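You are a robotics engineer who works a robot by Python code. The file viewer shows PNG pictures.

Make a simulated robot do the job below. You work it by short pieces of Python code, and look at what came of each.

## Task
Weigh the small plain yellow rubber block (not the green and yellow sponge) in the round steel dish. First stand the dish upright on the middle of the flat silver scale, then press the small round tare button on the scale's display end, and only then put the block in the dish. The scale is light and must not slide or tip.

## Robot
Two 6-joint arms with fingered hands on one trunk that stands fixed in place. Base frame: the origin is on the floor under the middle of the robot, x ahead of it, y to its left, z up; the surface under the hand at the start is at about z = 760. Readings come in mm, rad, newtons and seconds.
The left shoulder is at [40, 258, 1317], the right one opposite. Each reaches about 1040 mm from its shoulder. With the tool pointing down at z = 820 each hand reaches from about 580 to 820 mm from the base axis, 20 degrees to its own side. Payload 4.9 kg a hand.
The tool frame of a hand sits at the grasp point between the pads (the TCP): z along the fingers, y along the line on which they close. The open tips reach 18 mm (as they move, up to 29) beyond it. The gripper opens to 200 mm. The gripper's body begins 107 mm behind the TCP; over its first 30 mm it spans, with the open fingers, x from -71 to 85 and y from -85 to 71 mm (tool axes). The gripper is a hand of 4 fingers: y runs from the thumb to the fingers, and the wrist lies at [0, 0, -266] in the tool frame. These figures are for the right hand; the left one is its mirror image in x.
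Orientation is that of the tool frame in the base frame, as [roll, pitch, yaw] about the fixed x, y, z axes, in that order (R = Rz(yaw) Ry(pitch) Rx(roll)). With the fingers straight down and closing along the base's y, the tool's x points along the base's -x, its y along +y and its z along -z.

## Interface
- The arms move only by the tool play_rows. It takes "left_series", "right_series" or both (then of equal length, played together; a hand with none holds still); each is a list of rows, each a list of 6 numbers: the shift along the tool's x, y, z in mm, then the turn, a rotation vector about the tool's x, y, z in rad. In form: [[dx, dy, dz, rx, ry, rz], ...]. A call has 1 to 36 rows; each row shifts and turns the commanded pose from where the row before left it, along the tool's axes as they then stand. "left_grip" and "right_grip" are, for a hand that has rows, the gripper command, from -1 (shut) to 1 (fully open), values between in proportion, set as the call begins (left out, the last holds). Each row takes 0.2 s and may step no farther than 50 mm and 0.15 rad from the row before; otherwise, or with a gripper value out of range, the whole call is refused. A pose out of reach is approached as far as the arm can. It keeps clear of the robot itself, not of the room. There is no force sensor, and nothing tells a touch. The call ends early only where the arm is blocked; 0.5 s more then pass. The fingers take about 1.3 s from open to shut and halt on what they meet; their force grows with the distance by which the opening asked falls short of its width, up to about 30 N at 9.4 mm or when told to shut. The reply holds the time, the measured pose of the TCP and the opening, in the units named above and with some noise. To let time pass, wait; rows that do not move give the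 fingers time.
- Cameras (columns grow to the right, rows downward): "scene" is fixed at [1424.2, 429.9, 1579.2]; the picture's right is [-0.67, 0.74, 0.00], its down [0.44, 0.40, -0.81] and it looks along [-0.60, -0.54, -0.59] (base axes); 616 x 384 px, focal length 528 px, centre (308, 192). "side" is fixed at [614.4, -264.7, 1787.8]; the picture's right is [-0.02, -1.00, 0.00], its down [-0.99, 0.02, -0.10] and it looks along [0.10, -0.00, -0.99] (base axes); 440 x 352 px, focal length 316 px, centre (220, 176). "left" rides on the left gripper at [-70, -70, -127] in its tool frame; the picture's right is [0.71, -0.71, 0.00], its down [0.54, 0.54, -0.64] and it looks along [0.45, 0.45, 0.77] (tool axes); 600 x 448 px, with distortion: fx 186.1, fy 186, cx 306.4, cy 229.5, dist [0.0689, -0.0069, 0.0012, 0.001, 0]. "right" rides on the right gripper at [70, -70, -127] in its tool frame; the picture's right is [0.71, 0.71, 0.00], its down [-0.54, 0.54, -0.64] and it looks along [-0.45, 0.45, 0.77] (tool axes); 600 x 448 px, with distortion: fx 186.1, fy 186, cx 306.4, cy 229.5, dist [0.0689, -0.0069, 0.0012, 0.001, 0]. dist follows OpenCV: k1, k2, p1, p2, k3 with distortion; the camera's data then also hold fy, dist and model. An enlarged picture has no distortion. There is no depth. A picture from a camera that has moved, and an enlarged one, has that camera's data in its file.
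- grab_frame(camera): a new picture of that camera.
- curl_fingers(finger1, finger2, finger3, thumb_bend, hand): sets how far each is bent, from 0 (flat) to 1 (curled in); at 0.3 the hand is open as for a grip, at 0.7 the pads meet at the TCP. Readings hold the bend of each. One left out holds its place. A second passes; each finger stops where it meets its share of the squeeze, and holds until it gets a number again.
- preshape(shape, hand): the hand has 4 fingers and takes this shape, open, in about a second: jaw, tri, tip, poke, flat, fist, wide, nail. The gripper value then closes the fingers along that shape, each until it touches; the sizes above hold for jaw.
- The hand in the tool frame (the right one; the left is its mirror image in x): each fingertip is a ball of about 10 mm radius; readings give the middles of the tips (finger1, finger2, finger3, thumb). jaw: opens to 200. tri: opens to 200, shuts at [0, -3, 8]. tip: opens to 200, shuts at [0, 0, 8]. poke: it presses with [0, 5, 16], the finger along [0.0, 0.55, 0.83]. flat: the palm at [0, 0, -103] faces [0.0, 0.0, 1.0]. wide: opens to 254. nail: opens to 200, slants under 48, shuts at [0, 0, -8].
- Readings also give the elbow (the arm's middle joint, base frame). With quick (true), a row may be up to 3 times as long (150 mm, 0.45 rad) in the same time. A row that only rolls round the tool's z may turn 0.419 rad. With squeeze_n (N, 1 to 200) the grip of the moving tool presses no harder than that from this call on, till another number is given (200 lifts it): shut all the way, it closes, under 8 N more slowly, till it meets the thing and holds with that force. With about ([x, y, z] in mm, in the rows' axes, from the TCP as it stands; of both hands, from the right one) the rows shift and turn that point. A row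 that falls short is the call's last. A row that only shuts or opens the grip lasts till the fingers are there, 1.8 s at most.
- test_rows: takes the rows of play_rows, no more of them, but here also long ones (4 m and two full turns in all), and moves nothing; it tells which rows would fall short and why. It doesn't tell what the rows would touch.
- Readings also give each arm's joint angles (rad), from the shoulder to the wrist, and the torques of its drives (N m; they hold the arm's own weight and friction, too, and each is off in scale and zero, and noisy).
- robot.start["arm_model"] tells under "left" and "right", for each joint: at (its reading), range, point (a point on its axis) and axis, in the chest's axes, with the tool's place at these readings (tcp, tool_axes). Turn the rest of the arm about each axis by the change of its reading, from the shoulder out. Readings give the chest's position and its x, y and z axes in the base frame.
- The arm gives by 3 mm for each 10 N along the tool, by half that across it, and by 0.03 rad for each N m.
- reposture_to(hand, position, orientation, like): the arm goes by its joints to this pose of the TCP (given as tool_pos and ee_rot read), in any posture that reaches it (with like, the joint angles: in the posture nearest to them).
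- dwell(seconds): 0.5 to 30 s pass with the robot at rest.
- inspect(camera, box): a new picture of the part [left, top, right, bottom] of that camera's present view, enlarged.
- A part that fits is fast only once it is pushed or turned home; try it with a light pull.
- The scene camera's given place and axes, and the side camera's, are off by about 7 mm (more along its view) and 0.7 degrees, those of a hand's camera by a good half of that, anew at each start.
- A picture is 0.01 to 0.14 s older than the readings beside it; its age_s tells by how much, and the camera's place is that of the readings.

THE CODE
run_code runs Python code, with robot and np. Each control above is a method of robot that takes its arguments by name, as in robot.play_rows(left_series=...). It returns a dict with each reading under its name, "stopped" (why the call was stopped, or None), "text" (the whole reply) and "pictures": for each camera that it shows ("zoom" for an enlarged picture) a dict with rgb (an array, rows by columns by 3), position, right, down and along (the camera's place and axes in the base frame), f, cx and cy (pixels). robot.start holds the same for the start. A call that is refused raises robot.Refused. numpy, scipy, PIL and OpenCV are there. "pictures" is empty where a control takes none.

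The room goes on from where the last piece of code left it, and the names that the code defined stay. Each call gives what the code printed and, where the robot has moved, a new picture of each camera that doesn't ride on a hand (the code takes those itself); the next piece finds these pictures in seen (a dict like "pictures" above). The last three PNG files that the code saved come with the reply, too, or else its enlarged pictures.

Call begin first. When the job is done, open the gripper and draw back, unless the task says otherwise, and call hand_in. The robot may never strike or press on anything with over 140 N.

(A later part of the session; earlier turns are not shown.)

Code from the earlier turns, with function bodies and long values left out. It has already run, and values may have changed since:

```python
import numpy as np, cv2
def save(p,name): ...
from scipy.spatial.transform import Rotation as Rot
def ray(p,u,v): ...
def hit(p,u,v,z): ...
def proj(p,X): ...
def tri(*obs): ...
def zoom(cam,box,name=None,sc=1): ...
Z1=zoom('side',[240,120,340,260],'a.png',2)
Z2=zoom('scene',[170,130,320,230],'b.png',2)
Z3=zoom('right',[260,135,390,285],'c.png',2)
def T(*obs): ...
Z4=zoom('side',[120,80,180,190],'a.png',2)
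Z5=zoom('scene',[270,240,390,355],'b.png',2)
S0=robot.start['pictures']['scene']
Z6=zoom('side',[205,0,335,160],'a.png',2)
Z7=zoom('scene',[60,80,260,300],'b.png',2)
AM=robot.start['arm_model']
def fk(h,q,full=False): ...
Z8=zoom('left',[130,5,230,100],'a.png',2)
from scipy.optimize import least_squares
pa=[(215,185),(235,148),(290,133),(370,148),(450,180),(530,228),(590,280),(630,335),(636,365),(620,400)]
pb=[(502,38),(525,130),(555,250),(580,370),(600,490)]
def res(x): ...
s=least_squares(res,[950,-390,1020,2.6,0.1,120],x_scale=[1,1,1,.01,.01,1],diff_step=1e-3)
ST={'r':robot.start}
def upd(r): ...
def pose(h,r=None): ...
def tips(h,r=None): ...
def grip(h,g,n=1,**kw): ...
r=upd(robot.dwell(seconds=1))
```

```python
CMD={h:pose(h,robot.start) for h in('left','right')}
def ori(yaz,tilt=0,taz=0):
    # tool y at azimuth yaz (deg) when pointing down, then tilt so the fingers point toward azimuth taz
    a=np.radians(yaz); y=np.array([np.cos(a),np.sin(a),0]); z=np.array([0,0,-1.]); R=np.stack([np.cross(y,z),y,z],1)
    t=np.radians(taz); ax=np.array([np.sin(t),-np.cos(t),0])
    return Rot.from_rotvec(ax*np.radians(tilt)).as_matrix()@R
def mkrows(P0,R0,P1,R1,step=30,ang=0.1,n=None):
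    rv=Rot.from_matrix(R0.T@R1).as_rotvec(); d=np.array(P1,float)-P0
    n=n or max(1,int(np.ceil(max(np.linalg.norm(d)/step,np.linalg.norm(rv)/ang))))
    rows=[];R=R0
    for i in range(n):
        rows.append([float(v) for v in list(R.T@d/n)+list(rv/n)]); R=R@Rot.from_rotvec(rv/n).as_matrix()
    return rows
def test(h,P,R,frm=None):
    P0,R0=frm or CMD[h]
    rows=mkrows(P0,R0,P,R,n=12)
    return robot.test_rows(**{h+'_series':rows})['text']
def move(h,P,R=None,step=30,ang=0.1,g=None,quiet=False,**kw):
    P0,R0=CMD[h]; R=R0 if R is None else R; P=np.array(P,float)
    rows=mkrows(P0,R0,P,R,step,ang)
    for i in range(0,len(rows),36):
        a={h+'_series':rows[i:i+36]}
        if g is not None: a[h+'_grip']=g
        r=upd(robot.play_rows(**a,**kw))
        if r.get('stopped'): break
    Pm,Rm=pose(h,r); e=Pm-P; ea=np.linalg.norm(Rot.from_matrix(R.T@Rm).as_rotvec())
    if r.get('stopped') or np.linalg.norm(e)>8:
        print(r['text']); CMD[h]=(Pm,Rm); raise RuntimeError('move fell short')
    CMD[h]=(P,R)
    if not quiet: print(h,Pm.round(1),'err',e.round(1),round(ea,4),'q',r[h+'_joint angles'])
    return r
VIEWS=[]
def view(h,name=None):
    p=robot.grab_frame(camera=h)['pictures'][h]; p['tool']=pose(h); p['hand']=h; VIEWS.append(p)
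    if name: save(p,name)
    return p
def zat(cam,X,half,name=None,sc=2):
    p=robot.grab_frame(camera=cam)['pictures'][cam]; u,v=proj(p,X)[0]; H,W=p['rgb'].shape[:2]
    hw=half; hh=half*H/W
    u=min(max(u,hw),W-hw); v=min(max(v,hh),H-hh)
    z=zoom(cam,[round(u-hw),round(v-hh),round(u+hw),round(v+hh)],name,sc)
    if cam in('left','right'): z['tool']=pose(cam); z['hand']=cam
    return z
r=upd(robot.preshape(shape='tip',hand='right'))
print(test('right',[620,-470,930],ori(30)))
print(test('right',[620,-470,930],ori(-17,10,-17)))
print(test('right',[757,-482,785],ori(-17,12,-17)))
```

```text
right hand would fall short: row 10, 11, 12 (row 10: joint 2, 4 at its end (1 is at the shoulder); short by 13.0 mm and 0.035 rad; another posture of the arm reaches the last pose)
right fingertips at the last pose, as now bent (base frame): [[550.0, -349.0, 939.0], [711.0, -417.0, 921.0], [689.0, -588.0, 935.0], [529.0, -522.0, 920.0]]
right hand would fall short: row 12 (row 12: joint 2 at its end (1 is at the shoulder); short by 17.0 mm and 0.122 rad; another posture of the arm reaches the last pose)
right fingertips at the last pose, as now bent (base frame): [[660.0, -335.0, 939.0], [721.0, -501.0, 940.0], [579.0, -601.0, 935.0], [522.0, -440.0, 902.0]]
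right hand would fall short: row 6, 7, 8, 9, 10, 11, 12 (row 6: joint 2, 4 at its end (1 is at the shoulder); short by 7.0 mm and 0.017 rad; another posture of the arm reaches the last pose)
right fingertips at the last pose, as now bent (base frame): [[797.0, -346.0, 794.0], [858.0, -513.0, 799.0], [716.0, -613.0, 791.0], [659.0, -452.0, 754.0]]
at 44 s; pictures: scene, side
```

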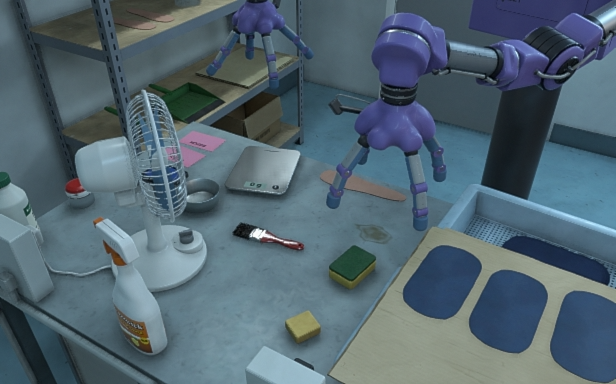

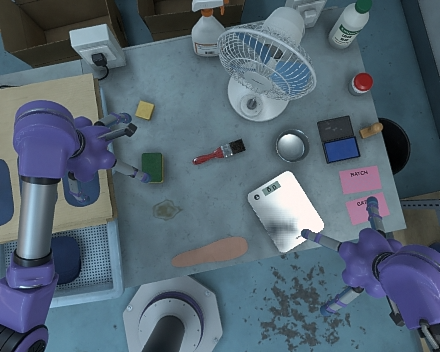

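```python
IDX=[0,1,3,4,5,6]
def ik1(h,P,R,q0):
    rg=np.array(AM[h]['range'])[IDX]
    def f(x):
        q=np.zeros(7);q[IDX]=x;p,r=fk(h,q)
        return np.r_[(p-P)/300,Rot.from_matrix(r@R.T).as_rotvec()]
    x0=np.clip(np.array(q0)[IDX],rg[:,0]+1e-3,rg[:,1]-1e-3)
    s=least_squares(f,x0,bounds=(rg[:,0],rg[:,1]),max_nfev=60)
    q=np.zeros(7);q[IDX]=s.x
    return q,np.linalg.norm(s.fun[:3])*300,np.linalg.norm(s.fun[3:])
def ikall(h,P,R,n=25):
    rg=np.array(AM[h]['range']);rng=np.random.default_rng(0);out=[]
    for i in range(n):
        q,e,a=ik1(h,np.array(P,float),R,rg[:,0]+(rg[:,1]-rg[:,0])*rng.random(7))
        if e<0.5 and a<0.003 and not any(np.abs(q-o).max()<0.05 for o in out): out.append(q)
    return sorted(out,key=lambda q:(round(q[0],1),q[4]))
import time;t=time.time()
for nm,P,R in [('rim',[757,-482,780],ori(-17,12,-17)),('rim up',[740,-477,880],ori(-17,12,-17)),('place',[548,-462,800],ori(-17,12,-17)),('button',[647,-380,790],ori(-17)),('near block',[800,-60,780],ori(72,25,15))]:
    print(nm)
    for q in ikall('right',P,R,16): print('  ',q.round(2),fk('right',q,True)[2][3].round())
print(time.time()-t)
```

```text
rim
   [ 0.81  0.3   0.    0.68  0.65 -1.55  0.52] [ 321. -368. 1095.]
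rim up
   [ 0.74  0.34  0.    1.05  0.87 -1.95  0.75] [ 300. -384. 1079.]
   [0.74 0.34 0.   1.05 2.74 1.95 2.63] [ 300. -384. 1079.]
place
   [ 0.09  0.57  0.    1.71  1.12 -1.92  0.99] [ 100. -458. 1006.]
button
   [ 0.53  0.23  0.    1.21  0.95 -2.17  0.97] [ 251. -342. 1019.]
   [0.53 0.23 0.   1.21 2.58 2.17 2.6 ] [ 251. -342. 1019.]
near block
   [ 0.72 -0.25  0.    0.8   0.21 -1.3  -0.73] [ 302. -164. 1066.]
   [ 0.72 -0.25  0.    0.8   2.63  1.3   1.69] [ 302. -164. 1066.]
4.598997354507446
at 44 s; pictures: none, as the robot has not moved
```

```python
print('shelf foot',hit(S0,301,141,0).round(), 'table corner',hit(S0,182,121,758).round())
qc=np.array(ST['r']['right_joint angles'])
for P,R in [([560,-480,1030],ori(-17,15,-17)),([560,-480,1030],ori(20,20,-17)),([600,-450,1000],ori(63,20,-17))]:
    for q in ikall('right',P,R,20):
        print(P,q.round(2))
        if q[0]>-0.3 and q[1]<1.5 and q[5]<0:
            for s in np.linspace(0,1,7):
                p,r,pts=fk('right',qc+(q-qc)*s,True); print('    ',p.round(),r[:,2].round(2),pts[3].round(),pts[5].round())
```

```text
shelf foot [ -519. -1368.     0.] table corner [ 577. -874.  758.]
[560, -480, 1030] [-0.47  2.3   0.    1.91 -1.47  0.81 -2.56]
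[560, -480, 1030] [ 0.34  0.84  0.    1.91  1.76 -2.44  1.47]
     [ 497. -566. 1019.] [-0.  0. -1.] [ 139. -591. 1458.] [ 497. -566. 1284.]
     [ 474. -573. 1012.] [-0.01  0.02 -1.  ] [ 100. -618. 1403.] [ 477. -579. 1278.]
     [ 464. -569. 1003.] [-0.01  0.03 -1.  ] [  77. -630. 1338.] [ 466. -577. 1268.]
     [ 471. -557.  995.] [ 0.02  0.02 -1.  ] [  71. -628. 1268.] [ 465. -563. 1260.]
     [ 491. -537.  994.] [ 0.08  0.   -1.  ] [  83. -611. 1200.] [ 471. -537. 1259.]
     [ 522. -511. 1004.] [ 0.15 -0.03 -0.99] [ 112. -581. 1140.] [ 482. -502. 1267.]
     [ 560. -480. 1030.] [ 0.25 -0.08 -0.97] [ 153. -537. 1094.] [ 494. -460. 1287.]
[560, -480, 1030] [-0.42  2.21  0.    1.99  1.85 -0.81  0.52]
[560, -480, 1030] [ 0.25  0.93  0.    1.99  1.63 -2.21  0.73]
     [ 497. -566. 1019.] [-0.  0. -1.] [ 139. -591. 1458.] [ 497. -566. 1284.]
     [ 477. -570. 1009.] [ 0.    0.01 -1.  ] [ 103. -616. 1407.] [ 477. -573. 1275.]
     [ 471. -564.  999.] [ 0.02  0.01 -1.  ] [  79. -629. 1347.] [ 465. -567. 1265.]
     [ 479. -551.  992.] [ 0.07 -0.   -1.  ] [  70. -630. 1283.] [ 460. -550. 1257.]
     [ 498. -532.  993.] [ 0.14 -0.03 -0.99] [  76. -618. 1219.] [ 462. -525. 1256.]
     [ 527. -508. 1005.] [ 0.22 -0.06 -0.97] [  95. -594. 1160.] [ 467. -492. 1263.]
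     [ 560. -480. 1030.] [ 0.33 -0.1  -0.94] [ 127. -558. 1110.] [ 473. -453. 1280.]
[600, -450, 1000] [-0.63  2.51  0.    1.89 -1.42  0.51  2.59]
[600, -450, 1000] [-0.63  2.51  0.    1.89  1.98 -0.51 -0.29]
[600, -450, 1000] [ 0.35  0.63  0.    1.89  1.44 -2.37 -0.07]
     [ 497. -566. 1019.] [-0.  0. -1.] [ 139. -591. 1458.] [ 497. -566. 1284.]
     [ 477. -580. 1003.] [ 0.01  0.01 -1.  ] [  96. -621. 1391.] [ 474. -583. 1268.]
     [ 473. -578.  982.] [ 0.04  0.01 -1.  ] [  72. -631. 1312.] [ 463. -581. 1248.]
     [ 488. -562.  965.] [ 0.09 -0.   -1.  ] [  70. -621. 1229.] [ 465. -562. 1230.]
     [ 518. -534.  959.] [ 0.16 -0.03 -0.99] [  89. -591. 1152.] [ 476. -527. 1221.]
     [ 558. -496.  969.] [ 0.24 -0.06 -0.97] [ 126. -542. 1088.] [ 495. -480. 1227.]
     [ 600. -450. 1000.] [ 0.33 -0.1  -0.94] [ 175. -478. 1045.] [ 513. -423. 1250.]
[600, -450, 1000] [0.35 0.63 0.   1.89 2.81 2.37 1.3 ]
at 44 s; pictures: none, as the robot has not moved
```

```python
def repost(h,P,R,like):
    r=upd(robot.reposture_to(hand=h,position=[float(v) for v in P],orientation=[float(v) for v in Rot.from_matrix(R).as_euler('xyz')],like=[float(v) for v in like]))
    CMD[h]=(np.array(P,float),R); print(r[h+'_tool_pos'],r[h+'_joint angles'],np.linalg.norm(Rot.from_matrix(R.T@pose(h)[1]).as_rotvec())); return r
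view('right')
repost('right',[560,-480,1030],ori(20,20,-17),[0.25,0.93,0,1.99,1.63,-2.21,0.73])
view('right','a.png')
move('right',[620,-470,940],ori(20,15,-17))
view('right','b.png')
```

```text
[559.6, -479.8, 1029.9] [-0.428, 2.217, 0.0, 1.983, 1.857, -0.808, 0.524] 0.0035310450000798858
right [ 617.4 -472.4  942.2] err [-2.6 -2.4  2.2] 0.0067 q [-0.827, 2.56, 0.0, 1.702, 2.313, -0.469, 0.131]
at 49 s; pictures: scene, side, a.png, b.png
```

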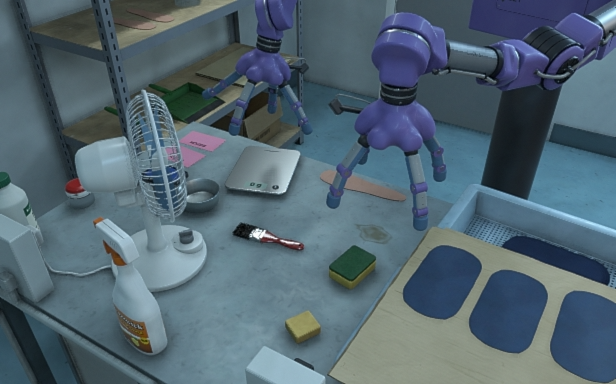

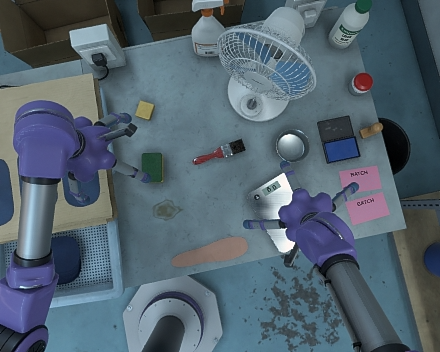

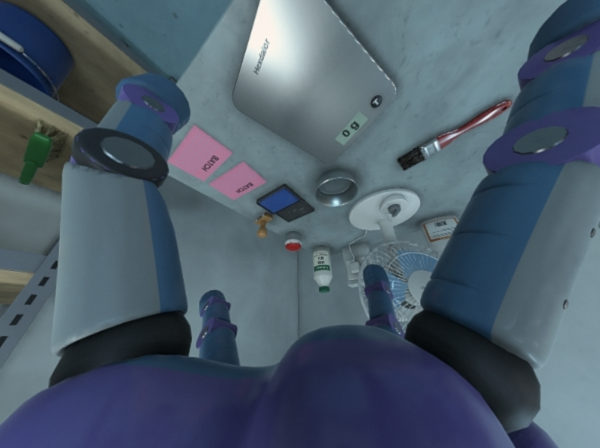

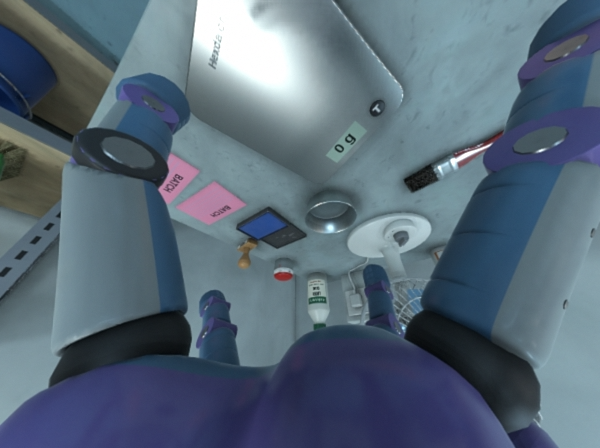

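```python
move('right',[580,-475,1000],ori(20,15,-17))
P,R=np.array([650,-460,980.]),ori(-17,12,-17)
print(test('right',P,R))
qs=ikall('right',P,R,20);qc=np.array(ST['r']['right_joint angles'])
for q in qs:
    print(q.round(2))
    if q[0]>-0.3 and q[1]<1.5 and q[5]<0:
        qt=q
        for s in np.linspace(0,1,7):
            p,r,pts=fk('right',qc+(q-qc)*s,True); print('    ',p.round(),r[:,2].round(2),pts[3].round(),pts[5].round())
```

```text
right [ 576.  -479.  1004.9] err [-4.  -4.   4.9] 0.009 q [-0.576, 2.377, 0.0, 1.868, 2.107, -0.681, 0.319]
right hand would fall short: row 8, 9, 10, 11, 12 (row 8: joint 2 at its end (1 is at the shoulder); short by 6.0 mm and 0.035 rad; another posture of the arm reaches the last pose)
right fingertips at the last pose, as now bent (base frame): [[686.0, -321.0, 998.0], [749.0, -493.0, 1001.0], [602.0, -599.0, 996.0], [545.0, -431.0, 954.0]]
[ 0.56  0.47  0.    1.57  1.39 -2.5   1.25]
     [ 576. -478. 1005.] [ 0.26 -0.08 -0.96] [ 214. -516. 1525.] [ 508. -457. 1261.]
     [ 563. -557. 1036.] [ 0.28 -0.1  -0.96] [ 136. -588. 1467.] [ 490. -530. 1290.]
     [ 547. -611. 1035.] [ 0.28 -0.11 -0.95] [  85. -626. 1373.] [ 472. -581. 1288.]
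     [ 542. -630. 1009.] [ 0.27 -0.11 -0.96] [  72. -627. 1263.] [ 471. -602. 1264.]
     [ 559. -608.  977.] [ 0.24 -0.08 -0.97] [ 102. -592. 1159.] [ 494. -587. 1234.]
     [ 598. -549.  961.] [ 0.21 -0.06 -0.97] [ 166. -524. 1085.] [ 541. -533. 1221.]
     [ 650. -460.  980.] [ 0.2  -0.06 -0.98] [ 245. -428. 1053.] [ 597. -444. 1240.]
[0.56 0.47 0.   1.57 2.57 2.5  2.42]
at 50 s; pictures: scene, side
```

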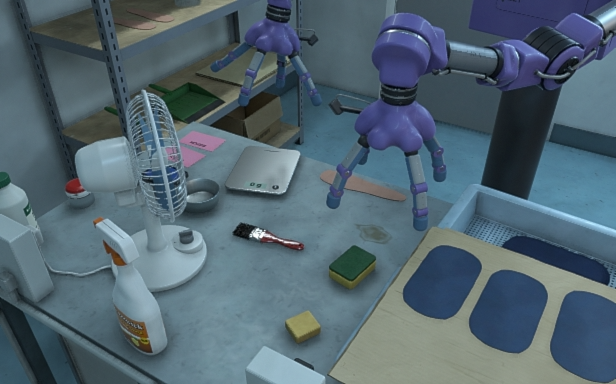

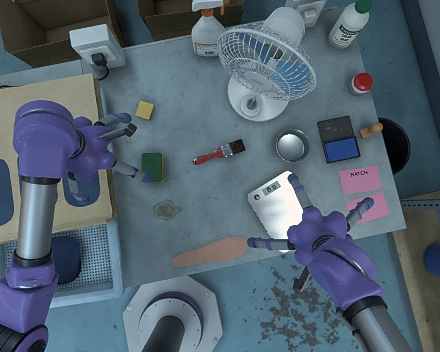

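```python
r=repost('right',P,R,qt)
view('right','a.png')
```

```text
[640.5, -475.4, 975.5] [-0.81, 2.58, 0.0, 1.6, 2.642, -0.583, 0.524] 0.047037268726330995
at 57 s; pictures: scene, side, a.png
```

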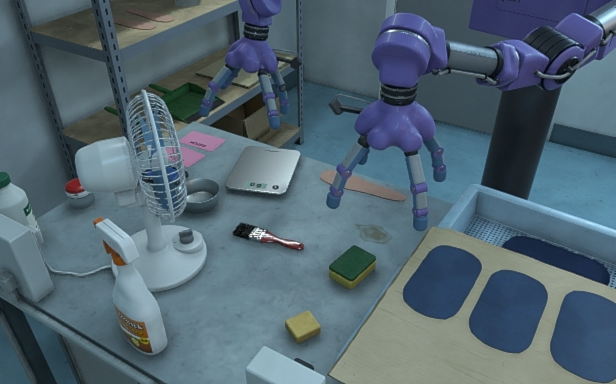

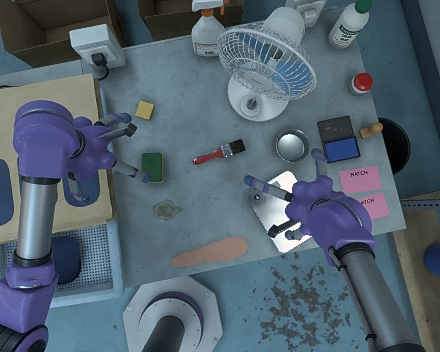

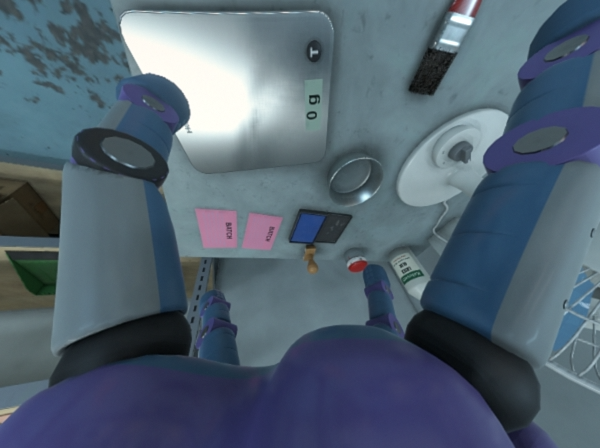

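```python
print(r['text']); print(qt)
import inspect as I
try: print(I.signature(robot.reposture_to), robot.reposture_to.__doc__)
except Exception as e: print(e)
```

```text
time: 56.9
left_tool_pos: [736.2, 19.8, 1022.5]
left_ee_rot: [3.141, -0.001, 2.68]
left_finger_gap: 199.8
left_shape: jaw
left_bend: [0.3, 0.3, 0.3, 0.3]
left_fingertips: [[-110.0, 0.1, 7.7], [-0.3, 109.2, 8.2], [109.5, 0.5, 7.8], [-0.3, -109.6, 8.8]]
left_joint angles: [1.094, -0.36, 0.0, 0.792, 0.78, -2.457, 2.327]
left_joint torques: [28.53, -6.21, 1.48, 11.18, 0.59, 0.12, -0.38]
left_elbow: [365.3, 130.1, 1185.3]
right_tool_pos: [640.5, -475.4, 975.5]
right_ee_rot: [2.908, -0.04, 1.28]
right_finger_gap: 198.7
right_shape: tip
right_bend: [0.0, 0.3, 0.0, 0.3]
right_fingertips: [[146.5, 0.1, -13.7], [0.3, 108.9, 7.9], [-144.0, 0.0, -11.0], [-0.1, -110.6, 7.7]]
right_joint angles: [-0.81, 2.58, 0.0, 1.6, 2.642, -0.583, 0.524]
right_joint torques: [26.44, 6.74, 2.34, -7.98, 0.27, 0.36, -0.02]
right_elbow: [291.4, -459.8, 1513.1]
chest position: [-1.0, -0.2, 1316.6]
chest axes: [[1.0, 0.0, 0.0], [0.0, 1.0, 0.0], [0.0, 0.0, 1.0]]
[ 0.56179527  0.47399323  0.          1.56838083  1.39312099 -2.50015731
  1.25111484]
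(**given) None
at 57 s; pictures: none, as the robot has not moved
```

```python
def sync(h):
    CMD[h]=pose(h)
sync('right')
move('right',[520,-540,1020],ori(40,8,-17))
sync('right')
P,R=np.array([640,-330,960.]),ori(40,10,-10)
print(test('right',P,R))
qs=ikall('right',P,R,20);qc=np.array(ST['r']['right_joint angles'])
for q in qs:
    print(q.round(2))
    if q[0]>-0.3 and q[1]<1.5 and q[5]<0:
        qt=q
        for s in np.linspace(0,1,7):
            p,r,pts=fk('right',qc+(q-qc)*s,True); print('    ',p.round(),r[:,2].round(2),pts[3].round(),pts[5].round())
```

```text
time: 59.6
left_tool_pos: [736.3, 20.1, 1022.4]
left_ee_rot: [3.141, -0.001, 2.68]
left_finger_gap: 199.8
left_shape: jaw
left_bend: [0.3, 0.3, 0.3, 0.3]
left_fingertips: [[-110.0, 0.1, 7.7], [-0.3, 109.2, 8.2], [109.5, 0.5, 7.8], [-0.3, -109.6, 8.8]]
left_joint angles: [1.094, -0.36, 0.0, 0.792, 0.78, -2.457, 2.327]
left_joint torques: [29.35, -6.7, 1.24, 11.49, 0.56, 0.19, -0.28]
left_elbow: [365.3, 130.1, 1185.3]
right_tool_pos: [530.3, -522.0, 1029.6]
right_ee_rot: [3.107, 0.119, 2.266]
right_finger_gap: 198.7
right_shape: tip
right_bend: [0.0, 0.3, 0.0, 0.3]
right_fingertips: [[146.5, 0.1, -13.7], [0.3, 108.9, 7.9], [-144.0, 0.0, -11.0], [-0.1, -110.6, 7.7]]
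right_joint angles: [-0.454, 2.211, 0.0, 1.824, 2.253, -1.052, -0.099]
right_joint torques: [18.3, 14.1, 2.07, -6.39, 0.12, 0.15, -0.01]
right_elbow: [162.9, -554.5, 1503.4]
right joints allow a turn about the tool's z of: [2.443, -3.491]
chest position: [-0.8, -0.0, 1316.6]
chest axes: [[1.0, 0.0001, -0.0001], [-0.0001, 1.0, -0.0001], [0.0001, 0.0001, 1.0]]
Traceback (most recent call last):
  File "code16", line 5, in <module>
    move('right',[520,-540,1020],ori(40,8,-17))
    ~~~~^^^^^^^^^^^^^^^^^^^^^^^^^^^^^^^^^^^^^^^
  File "code9", line 29, in move
    print(r['text']); CMD[h]=(Pm,Rm); raise RuntimeError('move fell short')
                                      ^^^^^^^^^^^^^^^^^^^^^^^^^^^^^^^^^^^^^
RuntimeError: move fell short
at 60 s; pictures: scene, side
```

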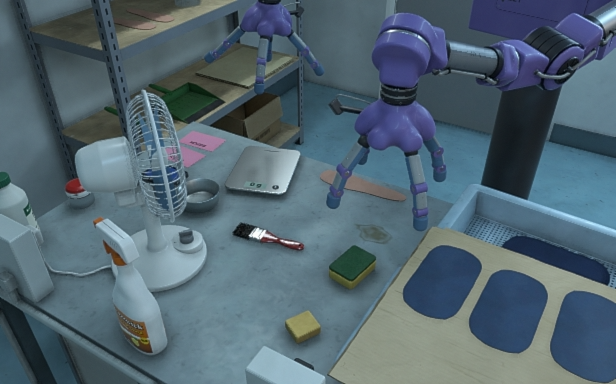

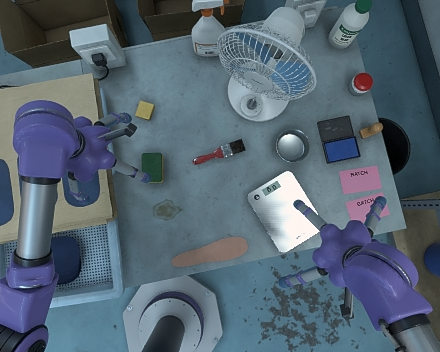

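```python
sync('right')
qa=np.array([-0.25,1.85,0,1.9,2.1,-1.4,-0.3]); 
def wristfix(q,R):
    # keep the arm joints, solve the wrist for orientation R
    def f(x):
        qq=q.copy();qq[4:]=x; return Rot.from_matrix(fk('right',qq)[1]@R.T).as_rotvec()
    s=least_squares(f,q[4:]); qq=q.copy();qq[4:]=s.x; return qq
Rv=ori(40,8,-17)
qa=wristfix(qa,Rv); Pa,_=fk('right',qa); print(qa.round(2),Pa.round())
qb=wristfix(np.array([0.1,1.1,0,1.9,1.9,-1.9,0.1]),Rv); Pb,_=fk('right',qb); print(qb.round(2),Pb.round())
move('right',Pa,Rv)
r=repost('right',Pb,Rv,qb); print(r['time'])
```

```text
[-0.25  1.85  0.    1.9   2.04 -1.34  0.05] [ 501. -534. 1024.]
[ 0.1   1.1   0.    1.9   1.79 -2.1   0.3 ] [ 506. -515.  971.]
right [ 500.9 -533.2 1023.2] err [-0.   0.6 -0.4] 0.0039 q [-0.253, 1.861, 0.0, 1.901, 2.044, -1.335, 0.049]
[505.3, -515.7, 971.5] [-0.485, 2.054, 0.0, 1.895, 2.03, -1.002, -0.01] 0.008221904794517704
63.3
at 63 s; pictures: scene, side
```

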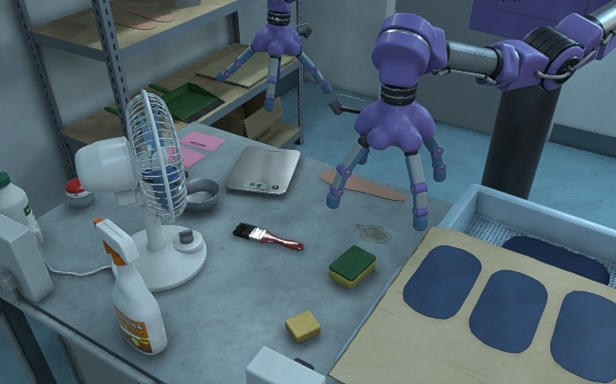

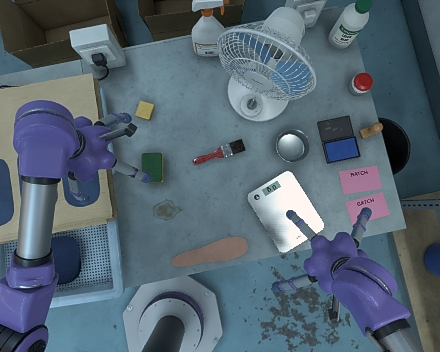

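```python
def qpose(a,b):
    q=wristfix(np.array([a,b,0,1.9,1.9,-1.6,0.1]),Rv); return fk('right',q)[0]
path=[qpose(0.2-0.15*s,1.85-0.6*s) for s in np.linspace(0,1,13)]
print(np.round(path))
move('right',path[0],Rv)
rows=[]
for a,b in zip(path[:-1],path[1:]): rows+=mkrows(a,Rv,b,Rv,n=1)
print(robot.test_rows(right_series=rows)['text'])
r=upd(robot.play_rows(right_series=rows)); CMD['right']=(path[-1],Rv)
print(r['right_tool_pos'],r['right_joint angles'],r['right_elbow'])
```

```text
[[ 472. -534. 1212.]
 [ 476. -537. 1194.]
 [ 480. -540. 1175.]
 [ 484. -542. 1157.]
 [ 487. -544. 1138.]
 [ 490. -544. 1119.]
 [ 493. -544. 1101.]
 [ 495. -544. 1082.]
 [ 496. -543. 1063.]
 [ 498. -541. 1044.]
 [ 499. -538. 1025.]
 [ 499. -534. 1006.]
 [ 499. -530.  988.]]
right [ 472.6 -534.6 1210.9] err [ 0.9 -0.8 -0.8] 0.0068 q [0.188, 1.868, 0.0, 1.901, 2.421, -1.869, 0.213]
every row is in reach
right fingertips at the last pose, as now bent (base frame): [[405.0, -418.0, 984.0], [583.0, -461.0, 989.0], [589.0, -640.0, 1016.0], [417.0, -602.0, 972.0]]
[498.7, -529.1, 988.6] [0.056, 1.243, 0.0, 1.899, 1.843, -1.974, 0.258] [80.0, -608.0, 1199.8]
at 69 s; pictures: scene, side
```

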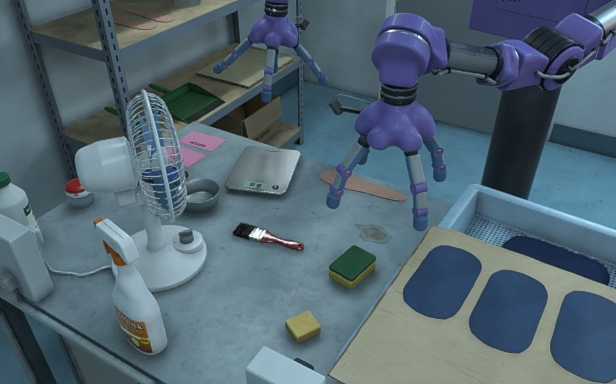

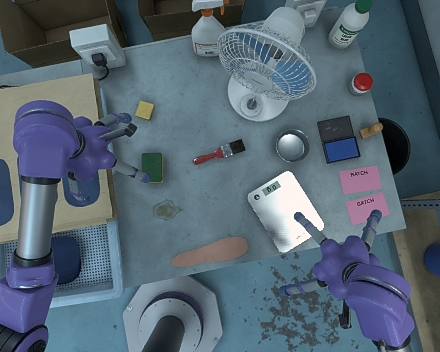

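```python
print(test('right',[620,-470,930],ori(40,10,-17)))
move('right',[620,-470,930],ori(40,10,-17))
robot.dwell(seconds=0.5)
view('right','a.png')
BTN=np.array([647,-380,775.]);DISH=np.array([808,-498,792.])
A1=zat('right',[675,-425,773],70,'b.png'); A2=zat('right',DISH-[0,0,15],50,'c.png')
```

```text
every row is in reach
right fingertips at the last pose, as now bent (base frame): [[526.0, -358.0, 922.0], [704.0, -400.0, 933.0], [709.0, -579.0, 962.0], [538.0, -541.0, 912.0]]
right [ 620.4 -470.2  931.2] err [ 0.4 -0.2  1.2] 0.0057 q [0.445, 0.525, 0.0, 1.593, 1.381, -2.393, 0.195]
at 71 s; pictures: scene, side, a.png, b.png, c.png
```

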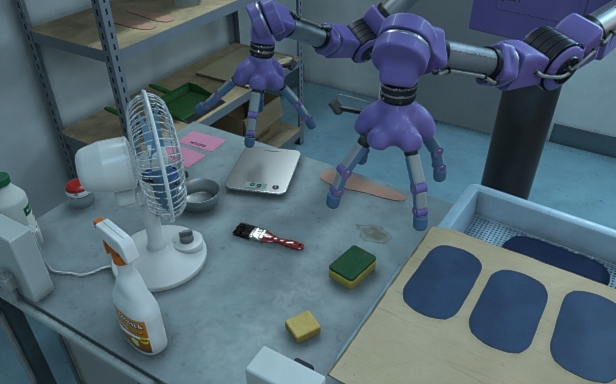

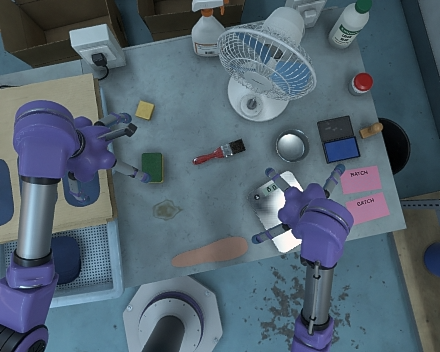

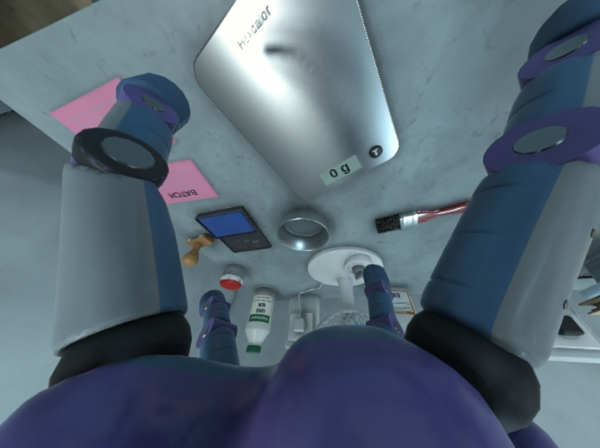

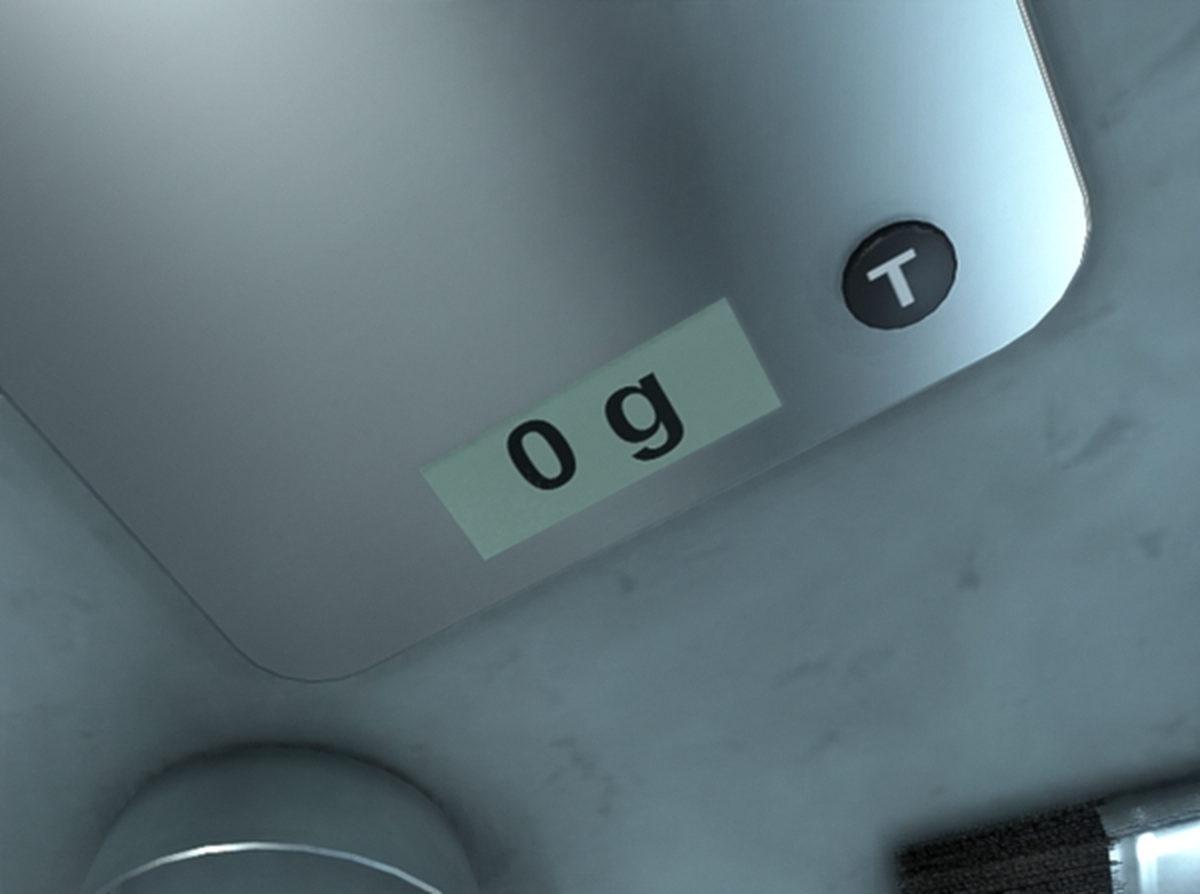

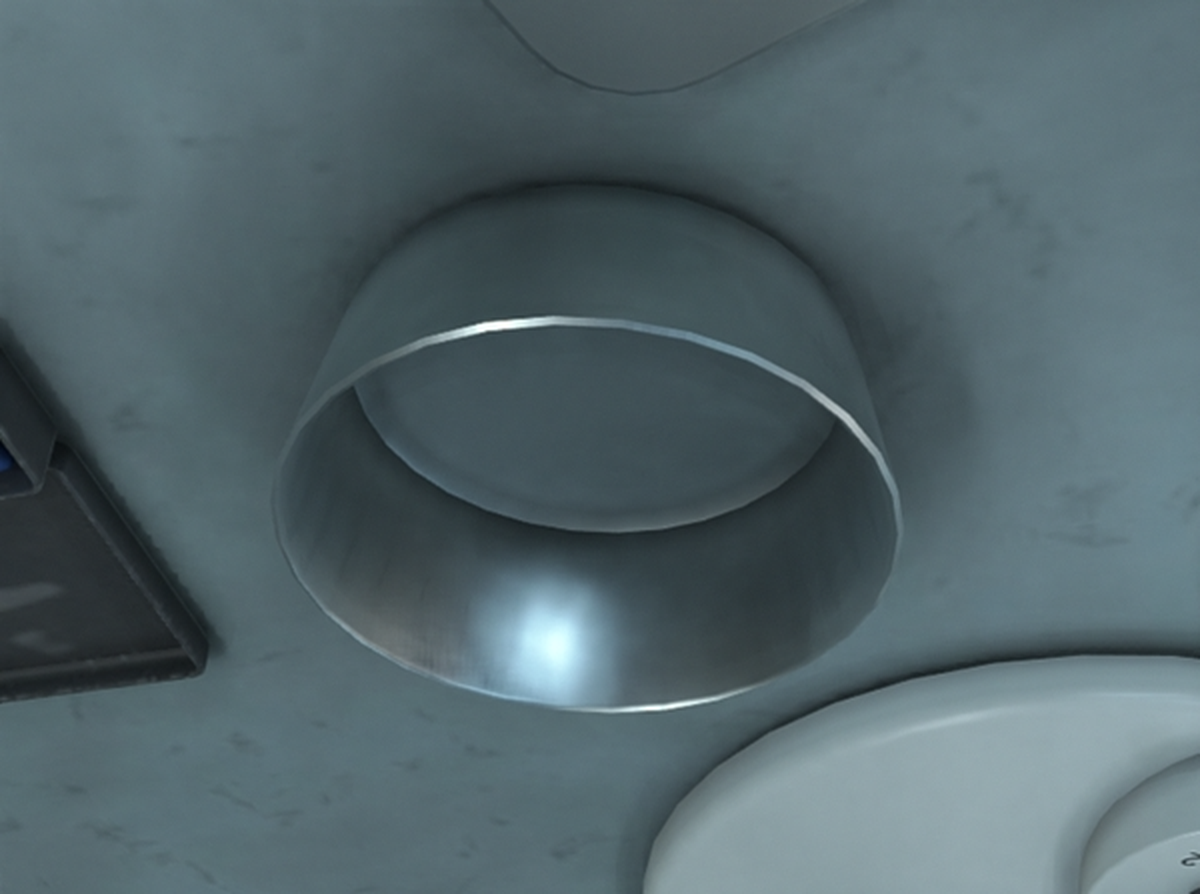

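```python
RG=ori(-17,12,-17)
print(test('right',[700,-465,890],RG))
move('right',[700,-465,890],RG)
upd(robot.dwell(seconds=0.5))
view('right','a.png')
B1=zat('right',[675,-425,773],85,'b.png'); B2=zat('right',DISH-[0,0,15],70,'c.png')
```

```text
every row is in reach
right fingertips at the last pose, as now bent (base frame): [[740.0, -325.0, 903.0], [804.0, -497.0, 905.0], [656.0, -602.0, 901.0], [599.0, -434.0, 860.0]]
right [ 700.1 -466.4  891.6] err [ 0.1 -1.4  1.6] 0.0035 q [0.607, 0.379, 0.0, 1.278, 1.004, -2.091, 0.885]
at 74 s; pictures: scene, side, a.png, b.png, c.png
```

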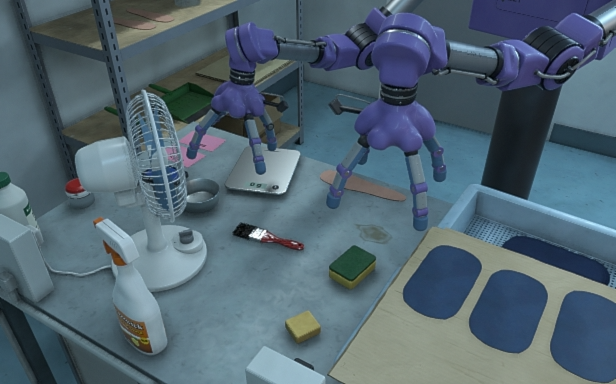

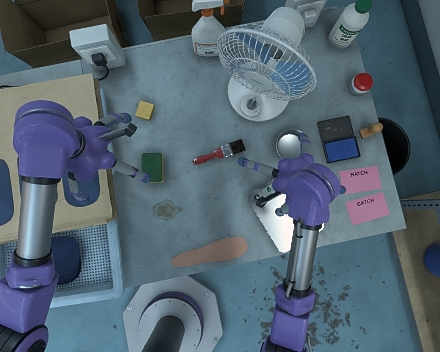

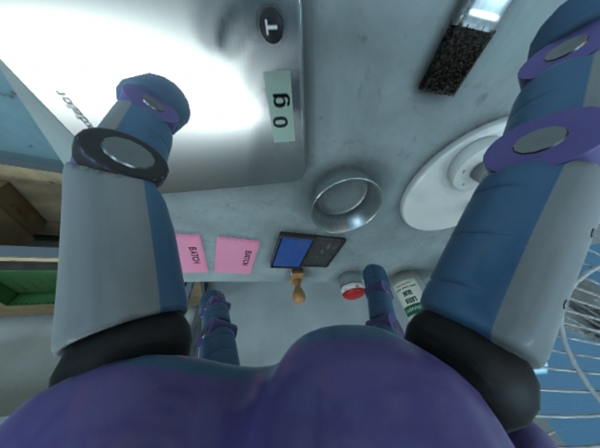

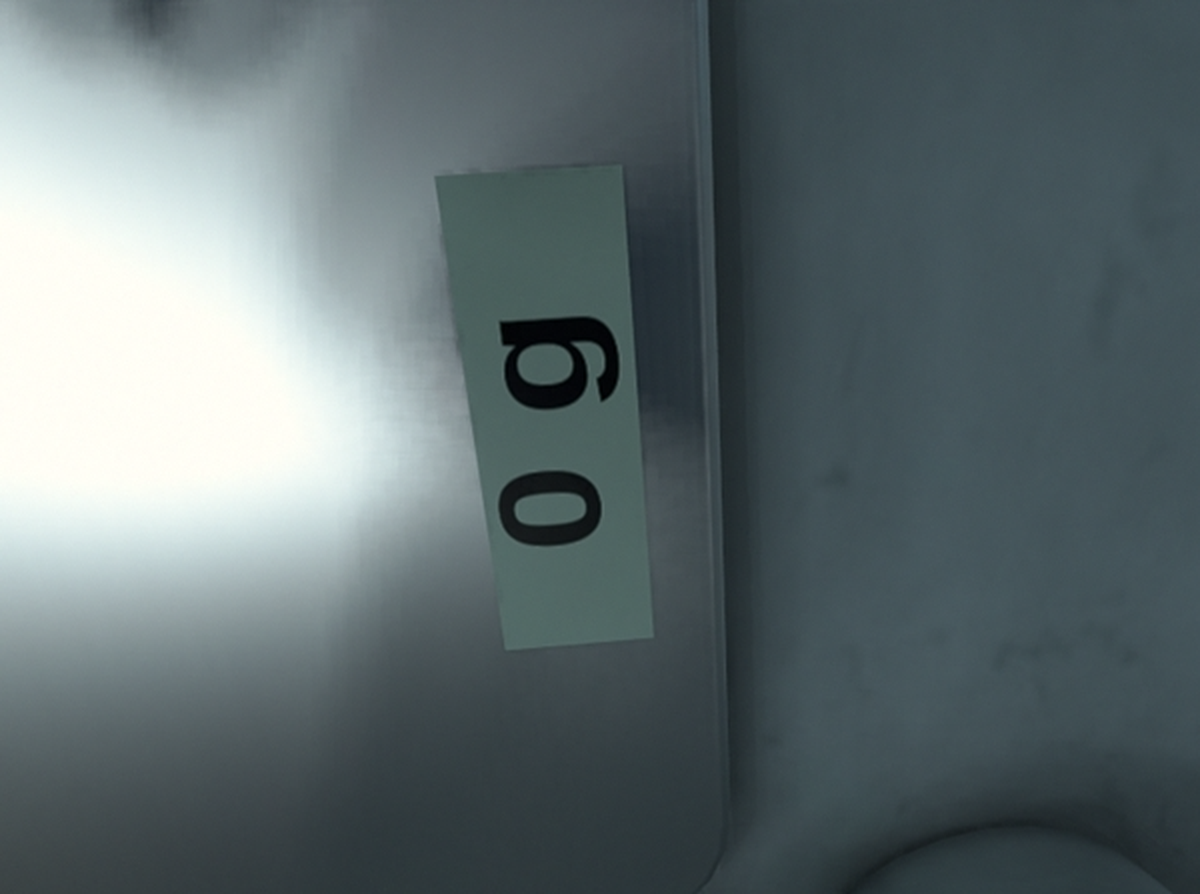

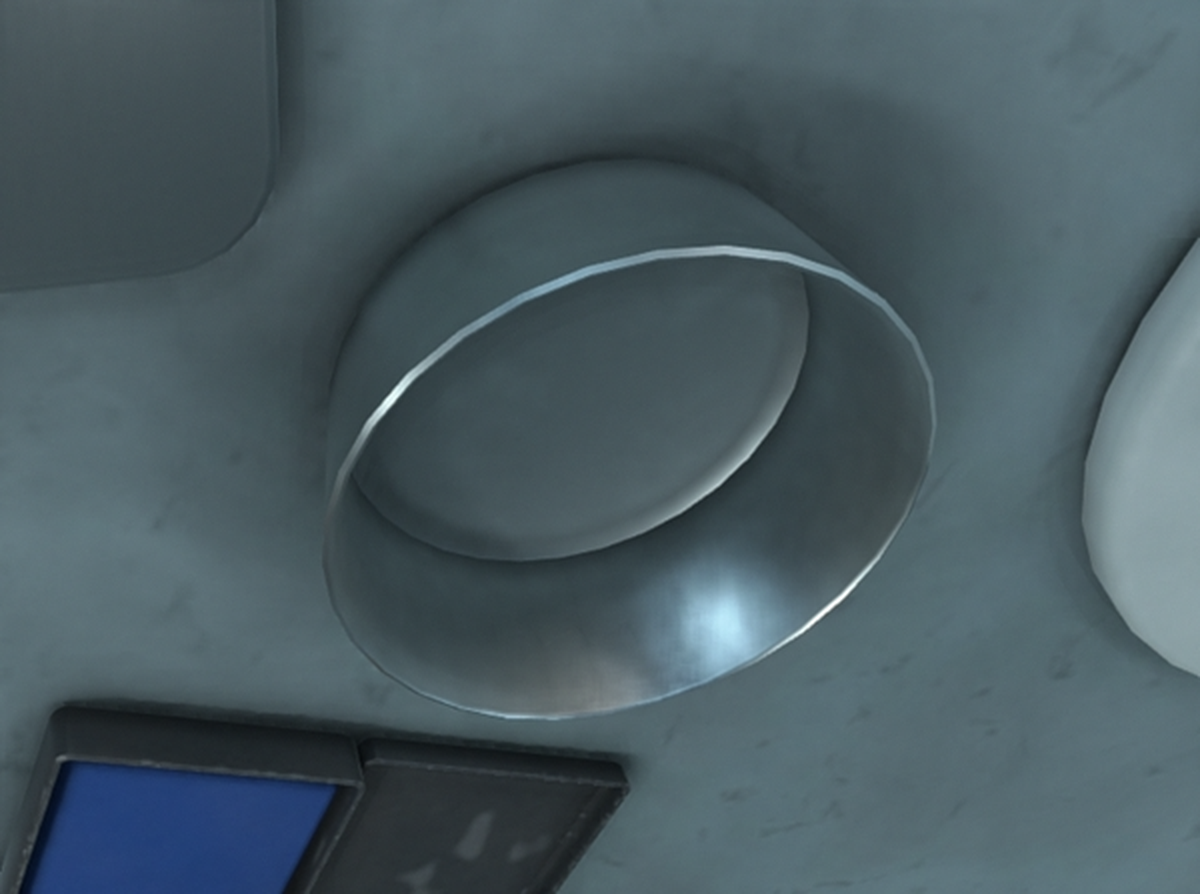

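```python
for z,c in ((Z1,'side'),(Z4,'side'),(Z2,'scene'),(Z5,'scene'),(Z3,'right'),(Z8,'left'),(A1,'right'),(A2,'right'),(B1,'right'),(B2,'right')): z['cam']=c
CAL={c:np.zeros(6) for c in('side','scene','left','right')}
def cal(p,cam=None,C=None):
    C=C or CAL; x=C[cam or p['cam']]; q=dict(p)
    M=np.stack([p['right'],p['down'],p['along']],1); U,_,Vt=np.linalg.svd(M); M=U@Vt
    q['position']=p['position']+M@x[:3]; M=M@Rot.from_rotvec(x[3:]).as_matrix()
    q['right'],q['down'],q['along']=M.T; return q
PTS={'btn':[(Z1,273.5,388),(Z2,851,437),(Z3,800,542),(A1,899,277)],
'c1':[(Z1,378,305),(Z2,605,433),(Z3,602,592),(A1,485,560),(B1,654,638)],
'c2':[(Z1,396,335),(Z2,624,394),(Z3,596,547),(A1,419,470),(B1,505,650)],
'c3':[(Z1,316,383),(Z2,789,413),(Z3,737,529),(A1,725,296),(B1,435,176)],
'c4':[(Z1,298,351),(Z2,773,452),(Z3,740,572),(A1,783,404),(B1,622,165)],
'k1':[(Z1,688,257),(Z2,176,288),(Z3,122,492)],'k2':[(Z1,708,373),(Z2,315,199),(Z3,119,334)],
'k3':[(Z1,720,414),(Z2,362,167),(Z3,115,269)],'k4':[(Z1,755,529),(Z2,471,77),(Z3,80,47)],
'b1':[(Z4,380,131),(Z5,399,653),(Z8,335,518)],'b2':[(Z4,466,156),(Z5,318,542),(Z8,408,153)],
'b3':[(Z4,434,251),(Z5,471,472),(Z8,795,462)],'b4':[(Z4,347,226),(Z5,552,579),(Z8,703,778)]}
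RIM=[(A2,[(275,500),(300,423),(380,361),(485,327),(560,320),(680,336),(800,382),(875,452),(900,530),(875,610),(760,684),(620,711),(480,691),(360,638),(295,572)]),
(B2,[(326,545),(345,470),(402,385),(520,298),(650,256),(730,250),(830,270),(905,330),(934,410),(912,505),(840,598),(740,668),(620,708),(520,717),(410,688),(345,628)]),
(Z1,[(371,130),(455,46),(539,130),(455,213)]),(Z2,[(280,373),(418,445),(240,560),(380,513)]),(Z3,[(310,755),(415,681),(532,755),(425,829)])]
FLO=[(A2,[(356,395),(420,477),(520,520),(615,532),(720,518),(800,470),(833,425)]),(B2,[(356,480),(420,540),(510,561),(620,542),(720,486),(790,395),(808,320)])]
BAS=[(A2,[(420,220),(500,190),(580,183),(680,199),(780,241)]),(B2,[(390,268),(470,203),(560,167),(630,158),(700,170),(760,200)])]
names=list(PTS);cams=list(CAL)
def pp(p,X):
    X=np.atleast_2d(X)-p['position']; w=X@p['along']; return np.stack([X@p['right']/w*p['f']+p['cx'],X@p['down']/w*p['f']+p['cy']],1)
def unpack(x):
    C={c:x[6*i:6*i+6]*[1,1,1,.001,.001,.001] for i,c in enumerate(cams)}; X=x[24:24+3*len(names)].reshape(-1,3); return C,X,x[24+3*len(names):]
def res(x):
    C,X,d=unpack(x);out=[]
    for c in cams:
        s=(5,.008) if c in('side','scene') else (2.5,.0045)
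        out+=list(C[c][:3]/s[0])+list(C[c][3:]/s[1])
    for n,P in zip(names,X):
        for p,u,v in PTS[n]:
            q=cal(p,C=C); dist=np.linalg.norm(P-q['position'])
            out+=list((pp(q,P)[0]-[u/2,v/2])*dist/q['f']/(1.0 if n[0]=='b' and n!='btn' else 0.6))
    for obs,z,rad in((RIM,d[2],d[3]),(FLO,d[4],d[5]),(BAS,d[6],d[7])):
        for p,l in obs:
            q=cal(p,C=C)
            for u,v in l: out.append((np.linalg.norm(hit(q,u/2,v/2,z)[:2]-d[:2])-rad)/1.2)
    zc=[X[names.index(k)][2] for k in('c1','c2','c3','c4')]; out+=list((np.array(zc)-np.mean(zc))/.2)
    zk=[X[names.index(k)][2] for k in('k1','k2','k3','k4')]; out+=list((np.array(zk)-d[6]-.5)/.4)
    zb=[X[names.index(k)][2] for k in('b1','b2','b3','b4')]; out+=list((np.array(zb)-np.mean(zb))/.4)
    return np.array(out)
x0=np.r_[np.zeros(24),np.concatenate([T(*PTS[n])[0] for n in names]),[808,-498,792,53,760,45,758,46]]
s=least_squares(res,x0);C,X,d=unpack(s.x);CAL.update(C)
sd=np.sqrt(np.diag(np.linalg.inv(s.jac.T@s.jac)))
print('rms',np.sqrt(np.mean(s.fun**2)));print({c:C[c].round(4) for c in C})
for n,P,e in zip(names,X,sd[24:].tolist()[2::3]): print(n,P.round(1),round(e,1))
print('dish',d.round(1),sd[-8:].round(1))
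```

```text
rms 0.4712263066886399
{'side': array([ 0.1578, -1.4678, -1.7077, -0.0057, -0.0027,  0.004 ]), 'scene': array([ 6.4780e-01, -5.8730e-01, -5.3814e+00,  7.3000e-03,  2.1000e-03,
        7.8000e-03]), 'left': array([ 3.1213e+00, -2.8140e-01,  6.1210e-01, -1.0000e-04,  3.3000e-03,
        2.2000e-03]), 'right': array([ 4.5170e-01,  6.4220e-01,  1.7094e+00, -1.4000e-03,  1.5000e-03,
       -1.6000e-03])}
btn [ 642.3 -380.   783.5] 2.4
c1 [ 694.6 -447.1  782.4] 2.3
c2 [ 674.2 -458.7  782.3] 2.3
c3 [ 644.8 -407.4  782.4] 2.3
c4 [ 665.2 -395.6  782.4] 2.3
k1 [ 721.3 -652.3  765.7] 2.6
k2 [ 646.7 -662.   765.5] 2.6
k3 [ 620.2 -667.   765.6] 2.6
k4 [ 546.9 -686.2  765.6] 2.6
b1 [965.4  -8.2 784.5] 2.5
b2 [951.1 -52.  784.5] 2.5
b3 [902.6 -36.  784.6] 2.5
b4 [916.4   7.7 784.5] 2.5
dish [ 801.7 -496.1  804.    52.7  768.5   44.3  765.1   45.2] [0.9 0.5 2.2 0.3 2.5 0.8 2.6 0.7]
at 74 s; pictures: none, as the robot has not moved
```

```python
zs=782
def H(p,u,v,z,cam=None): return hit(cal(p,cam),u/2,v/2,z)
edges={'front':[(Z1,245,364),(Z1,410,262),(Z3,560,616),(Z3,820,578),(A1,450,628),(A1,950,378)],
'right':[(Z1,460,282),(Z1,603,505),(Z3,375,230),(Z3,470,570),(A1,20,412),(A1,200,607)],
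'left':[(Z1,235,418),(Z1,375,643),(Z3,878,130),(Z3,871,500),(A1,1030,20),(A1,1075,160)],
'back':[(Z1,440,656),(Z1,590,563),(Z3,440,130),(Z3,800,58)]}
c=dict(zip(names,X)); ex=(c['c1']+c['c4']-c['c2']-c['c3']);ex[2]=0;ex/=np.linalg.norm(ex)
ey=c['c3']+c['c4']-c['c1']-c['c2'];ey[2]=0;ey/=np.linalg.norm(ey); print(ex,ey); ex=np.array([ey[1],-ey[0],0])
E={}
for k,l in edges.items():
    v=np.array([H(p,u,w,zs)@(ex if k in('front','back') else ey) for p,u,w in l]);E[k]=v.mean();print(k,v.round(1))
SC=ex*(E['front']+E['back'])/2+ey*(E['left']+E['right'])/2+[0,0,zs];print('centre',SC,'size',E['front']-E['back'],E['left']-E['right'])
BTN=c['btn'];print('btn rel',(BTN-SC)@ex,(BTN-SC)@ey, 'disp back edge',(c['c2']-SC)@ex)
DC=d[:2].copy()
for u,v in [(250,662),(280,676),(315,682),(360,673)]:
    p=H(A1,u,v,zs);print(p.round(1),np.linalg.norm(p[:2]-DC).round(1),np.degrees(np.arctan2(*(p[:2]-DC)[::-1])).round())
```

```text
[0.86777975 0.496949   0.        ] [-0.4958913  0.8683846  0.       ]
front [391.6 393.1 392.9 392.2 392.7 392.7]
right [-785.4 -787.6 -787.2 -786.3 -786.2 -785.6]
left [-617.4 -619.6 -620.8 -619.8 -619.9 -620. ]
back [174.  174.4 176.5 176.3]
centre [ 595.15024869 -469.68133153  782.        ] size 217.22940094309342 166.79563750718535
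btn rel 85.41346823466397 54.467227386436434 disp back edge 74.02921585054378
[ 717.9 -494.7  782. ] 83.9 179.0
[ 721.9 -488.9  782. ] 80.2 175.0
[ 723.9 -481.8  782. ] 79.1 170.0
[ 722.  -472.4  782. ] 83.2 163.0
at 74 s; pictures: none, as the robot has not moved
```

```python
def u(a): a=np.radians(a); return np.array([np.cos(a),np.sin(a),0])
RG=ori(-35,11,-35)
M=np.r_[DC,785]+48.6*u(145); PG=M-8*RG[:,2]
print(PG,test('right',PG,RG))
grip('right',-0.74)
move('right',PG-48*RG[:,2],RG,step=20)
upd(robot.dwell(seconds=0.5));print(tips('right'),ST['r']['right_finger_gap'])
view('right','a.png')
zat('scene',M+[0,0,15],60,'b.png'); C1=zat('right',M+[0,0,20],90,'c.png')
```

```text
[ 760.64573853 -467.38400984  792.85301747] every row is in reach
right fingertips at the last pose, as now bent (base frame): [[843.0, -346.0, 806.0], [850.0, -530.0, 806.0], [677.0, -584.0, 804.0], [674.0, -406.0, 765.0]]
right [ 754.9 -461.4  840. ] err [1.8 0.7 0. ] 0.0073 q [0.808, 0.267, 0.0, 0.85, 0.675, -1.82, 1.009]
[[ 837.1 -340.8  853. ]
 [ 774.6 -476.1  836.6]
 [ 668.9 -579.5  852.5]
 [ 738.  -449.2  827.8]] 25.5
at 79 s; pictures: scene, side, a.png, b.png, c.png
```

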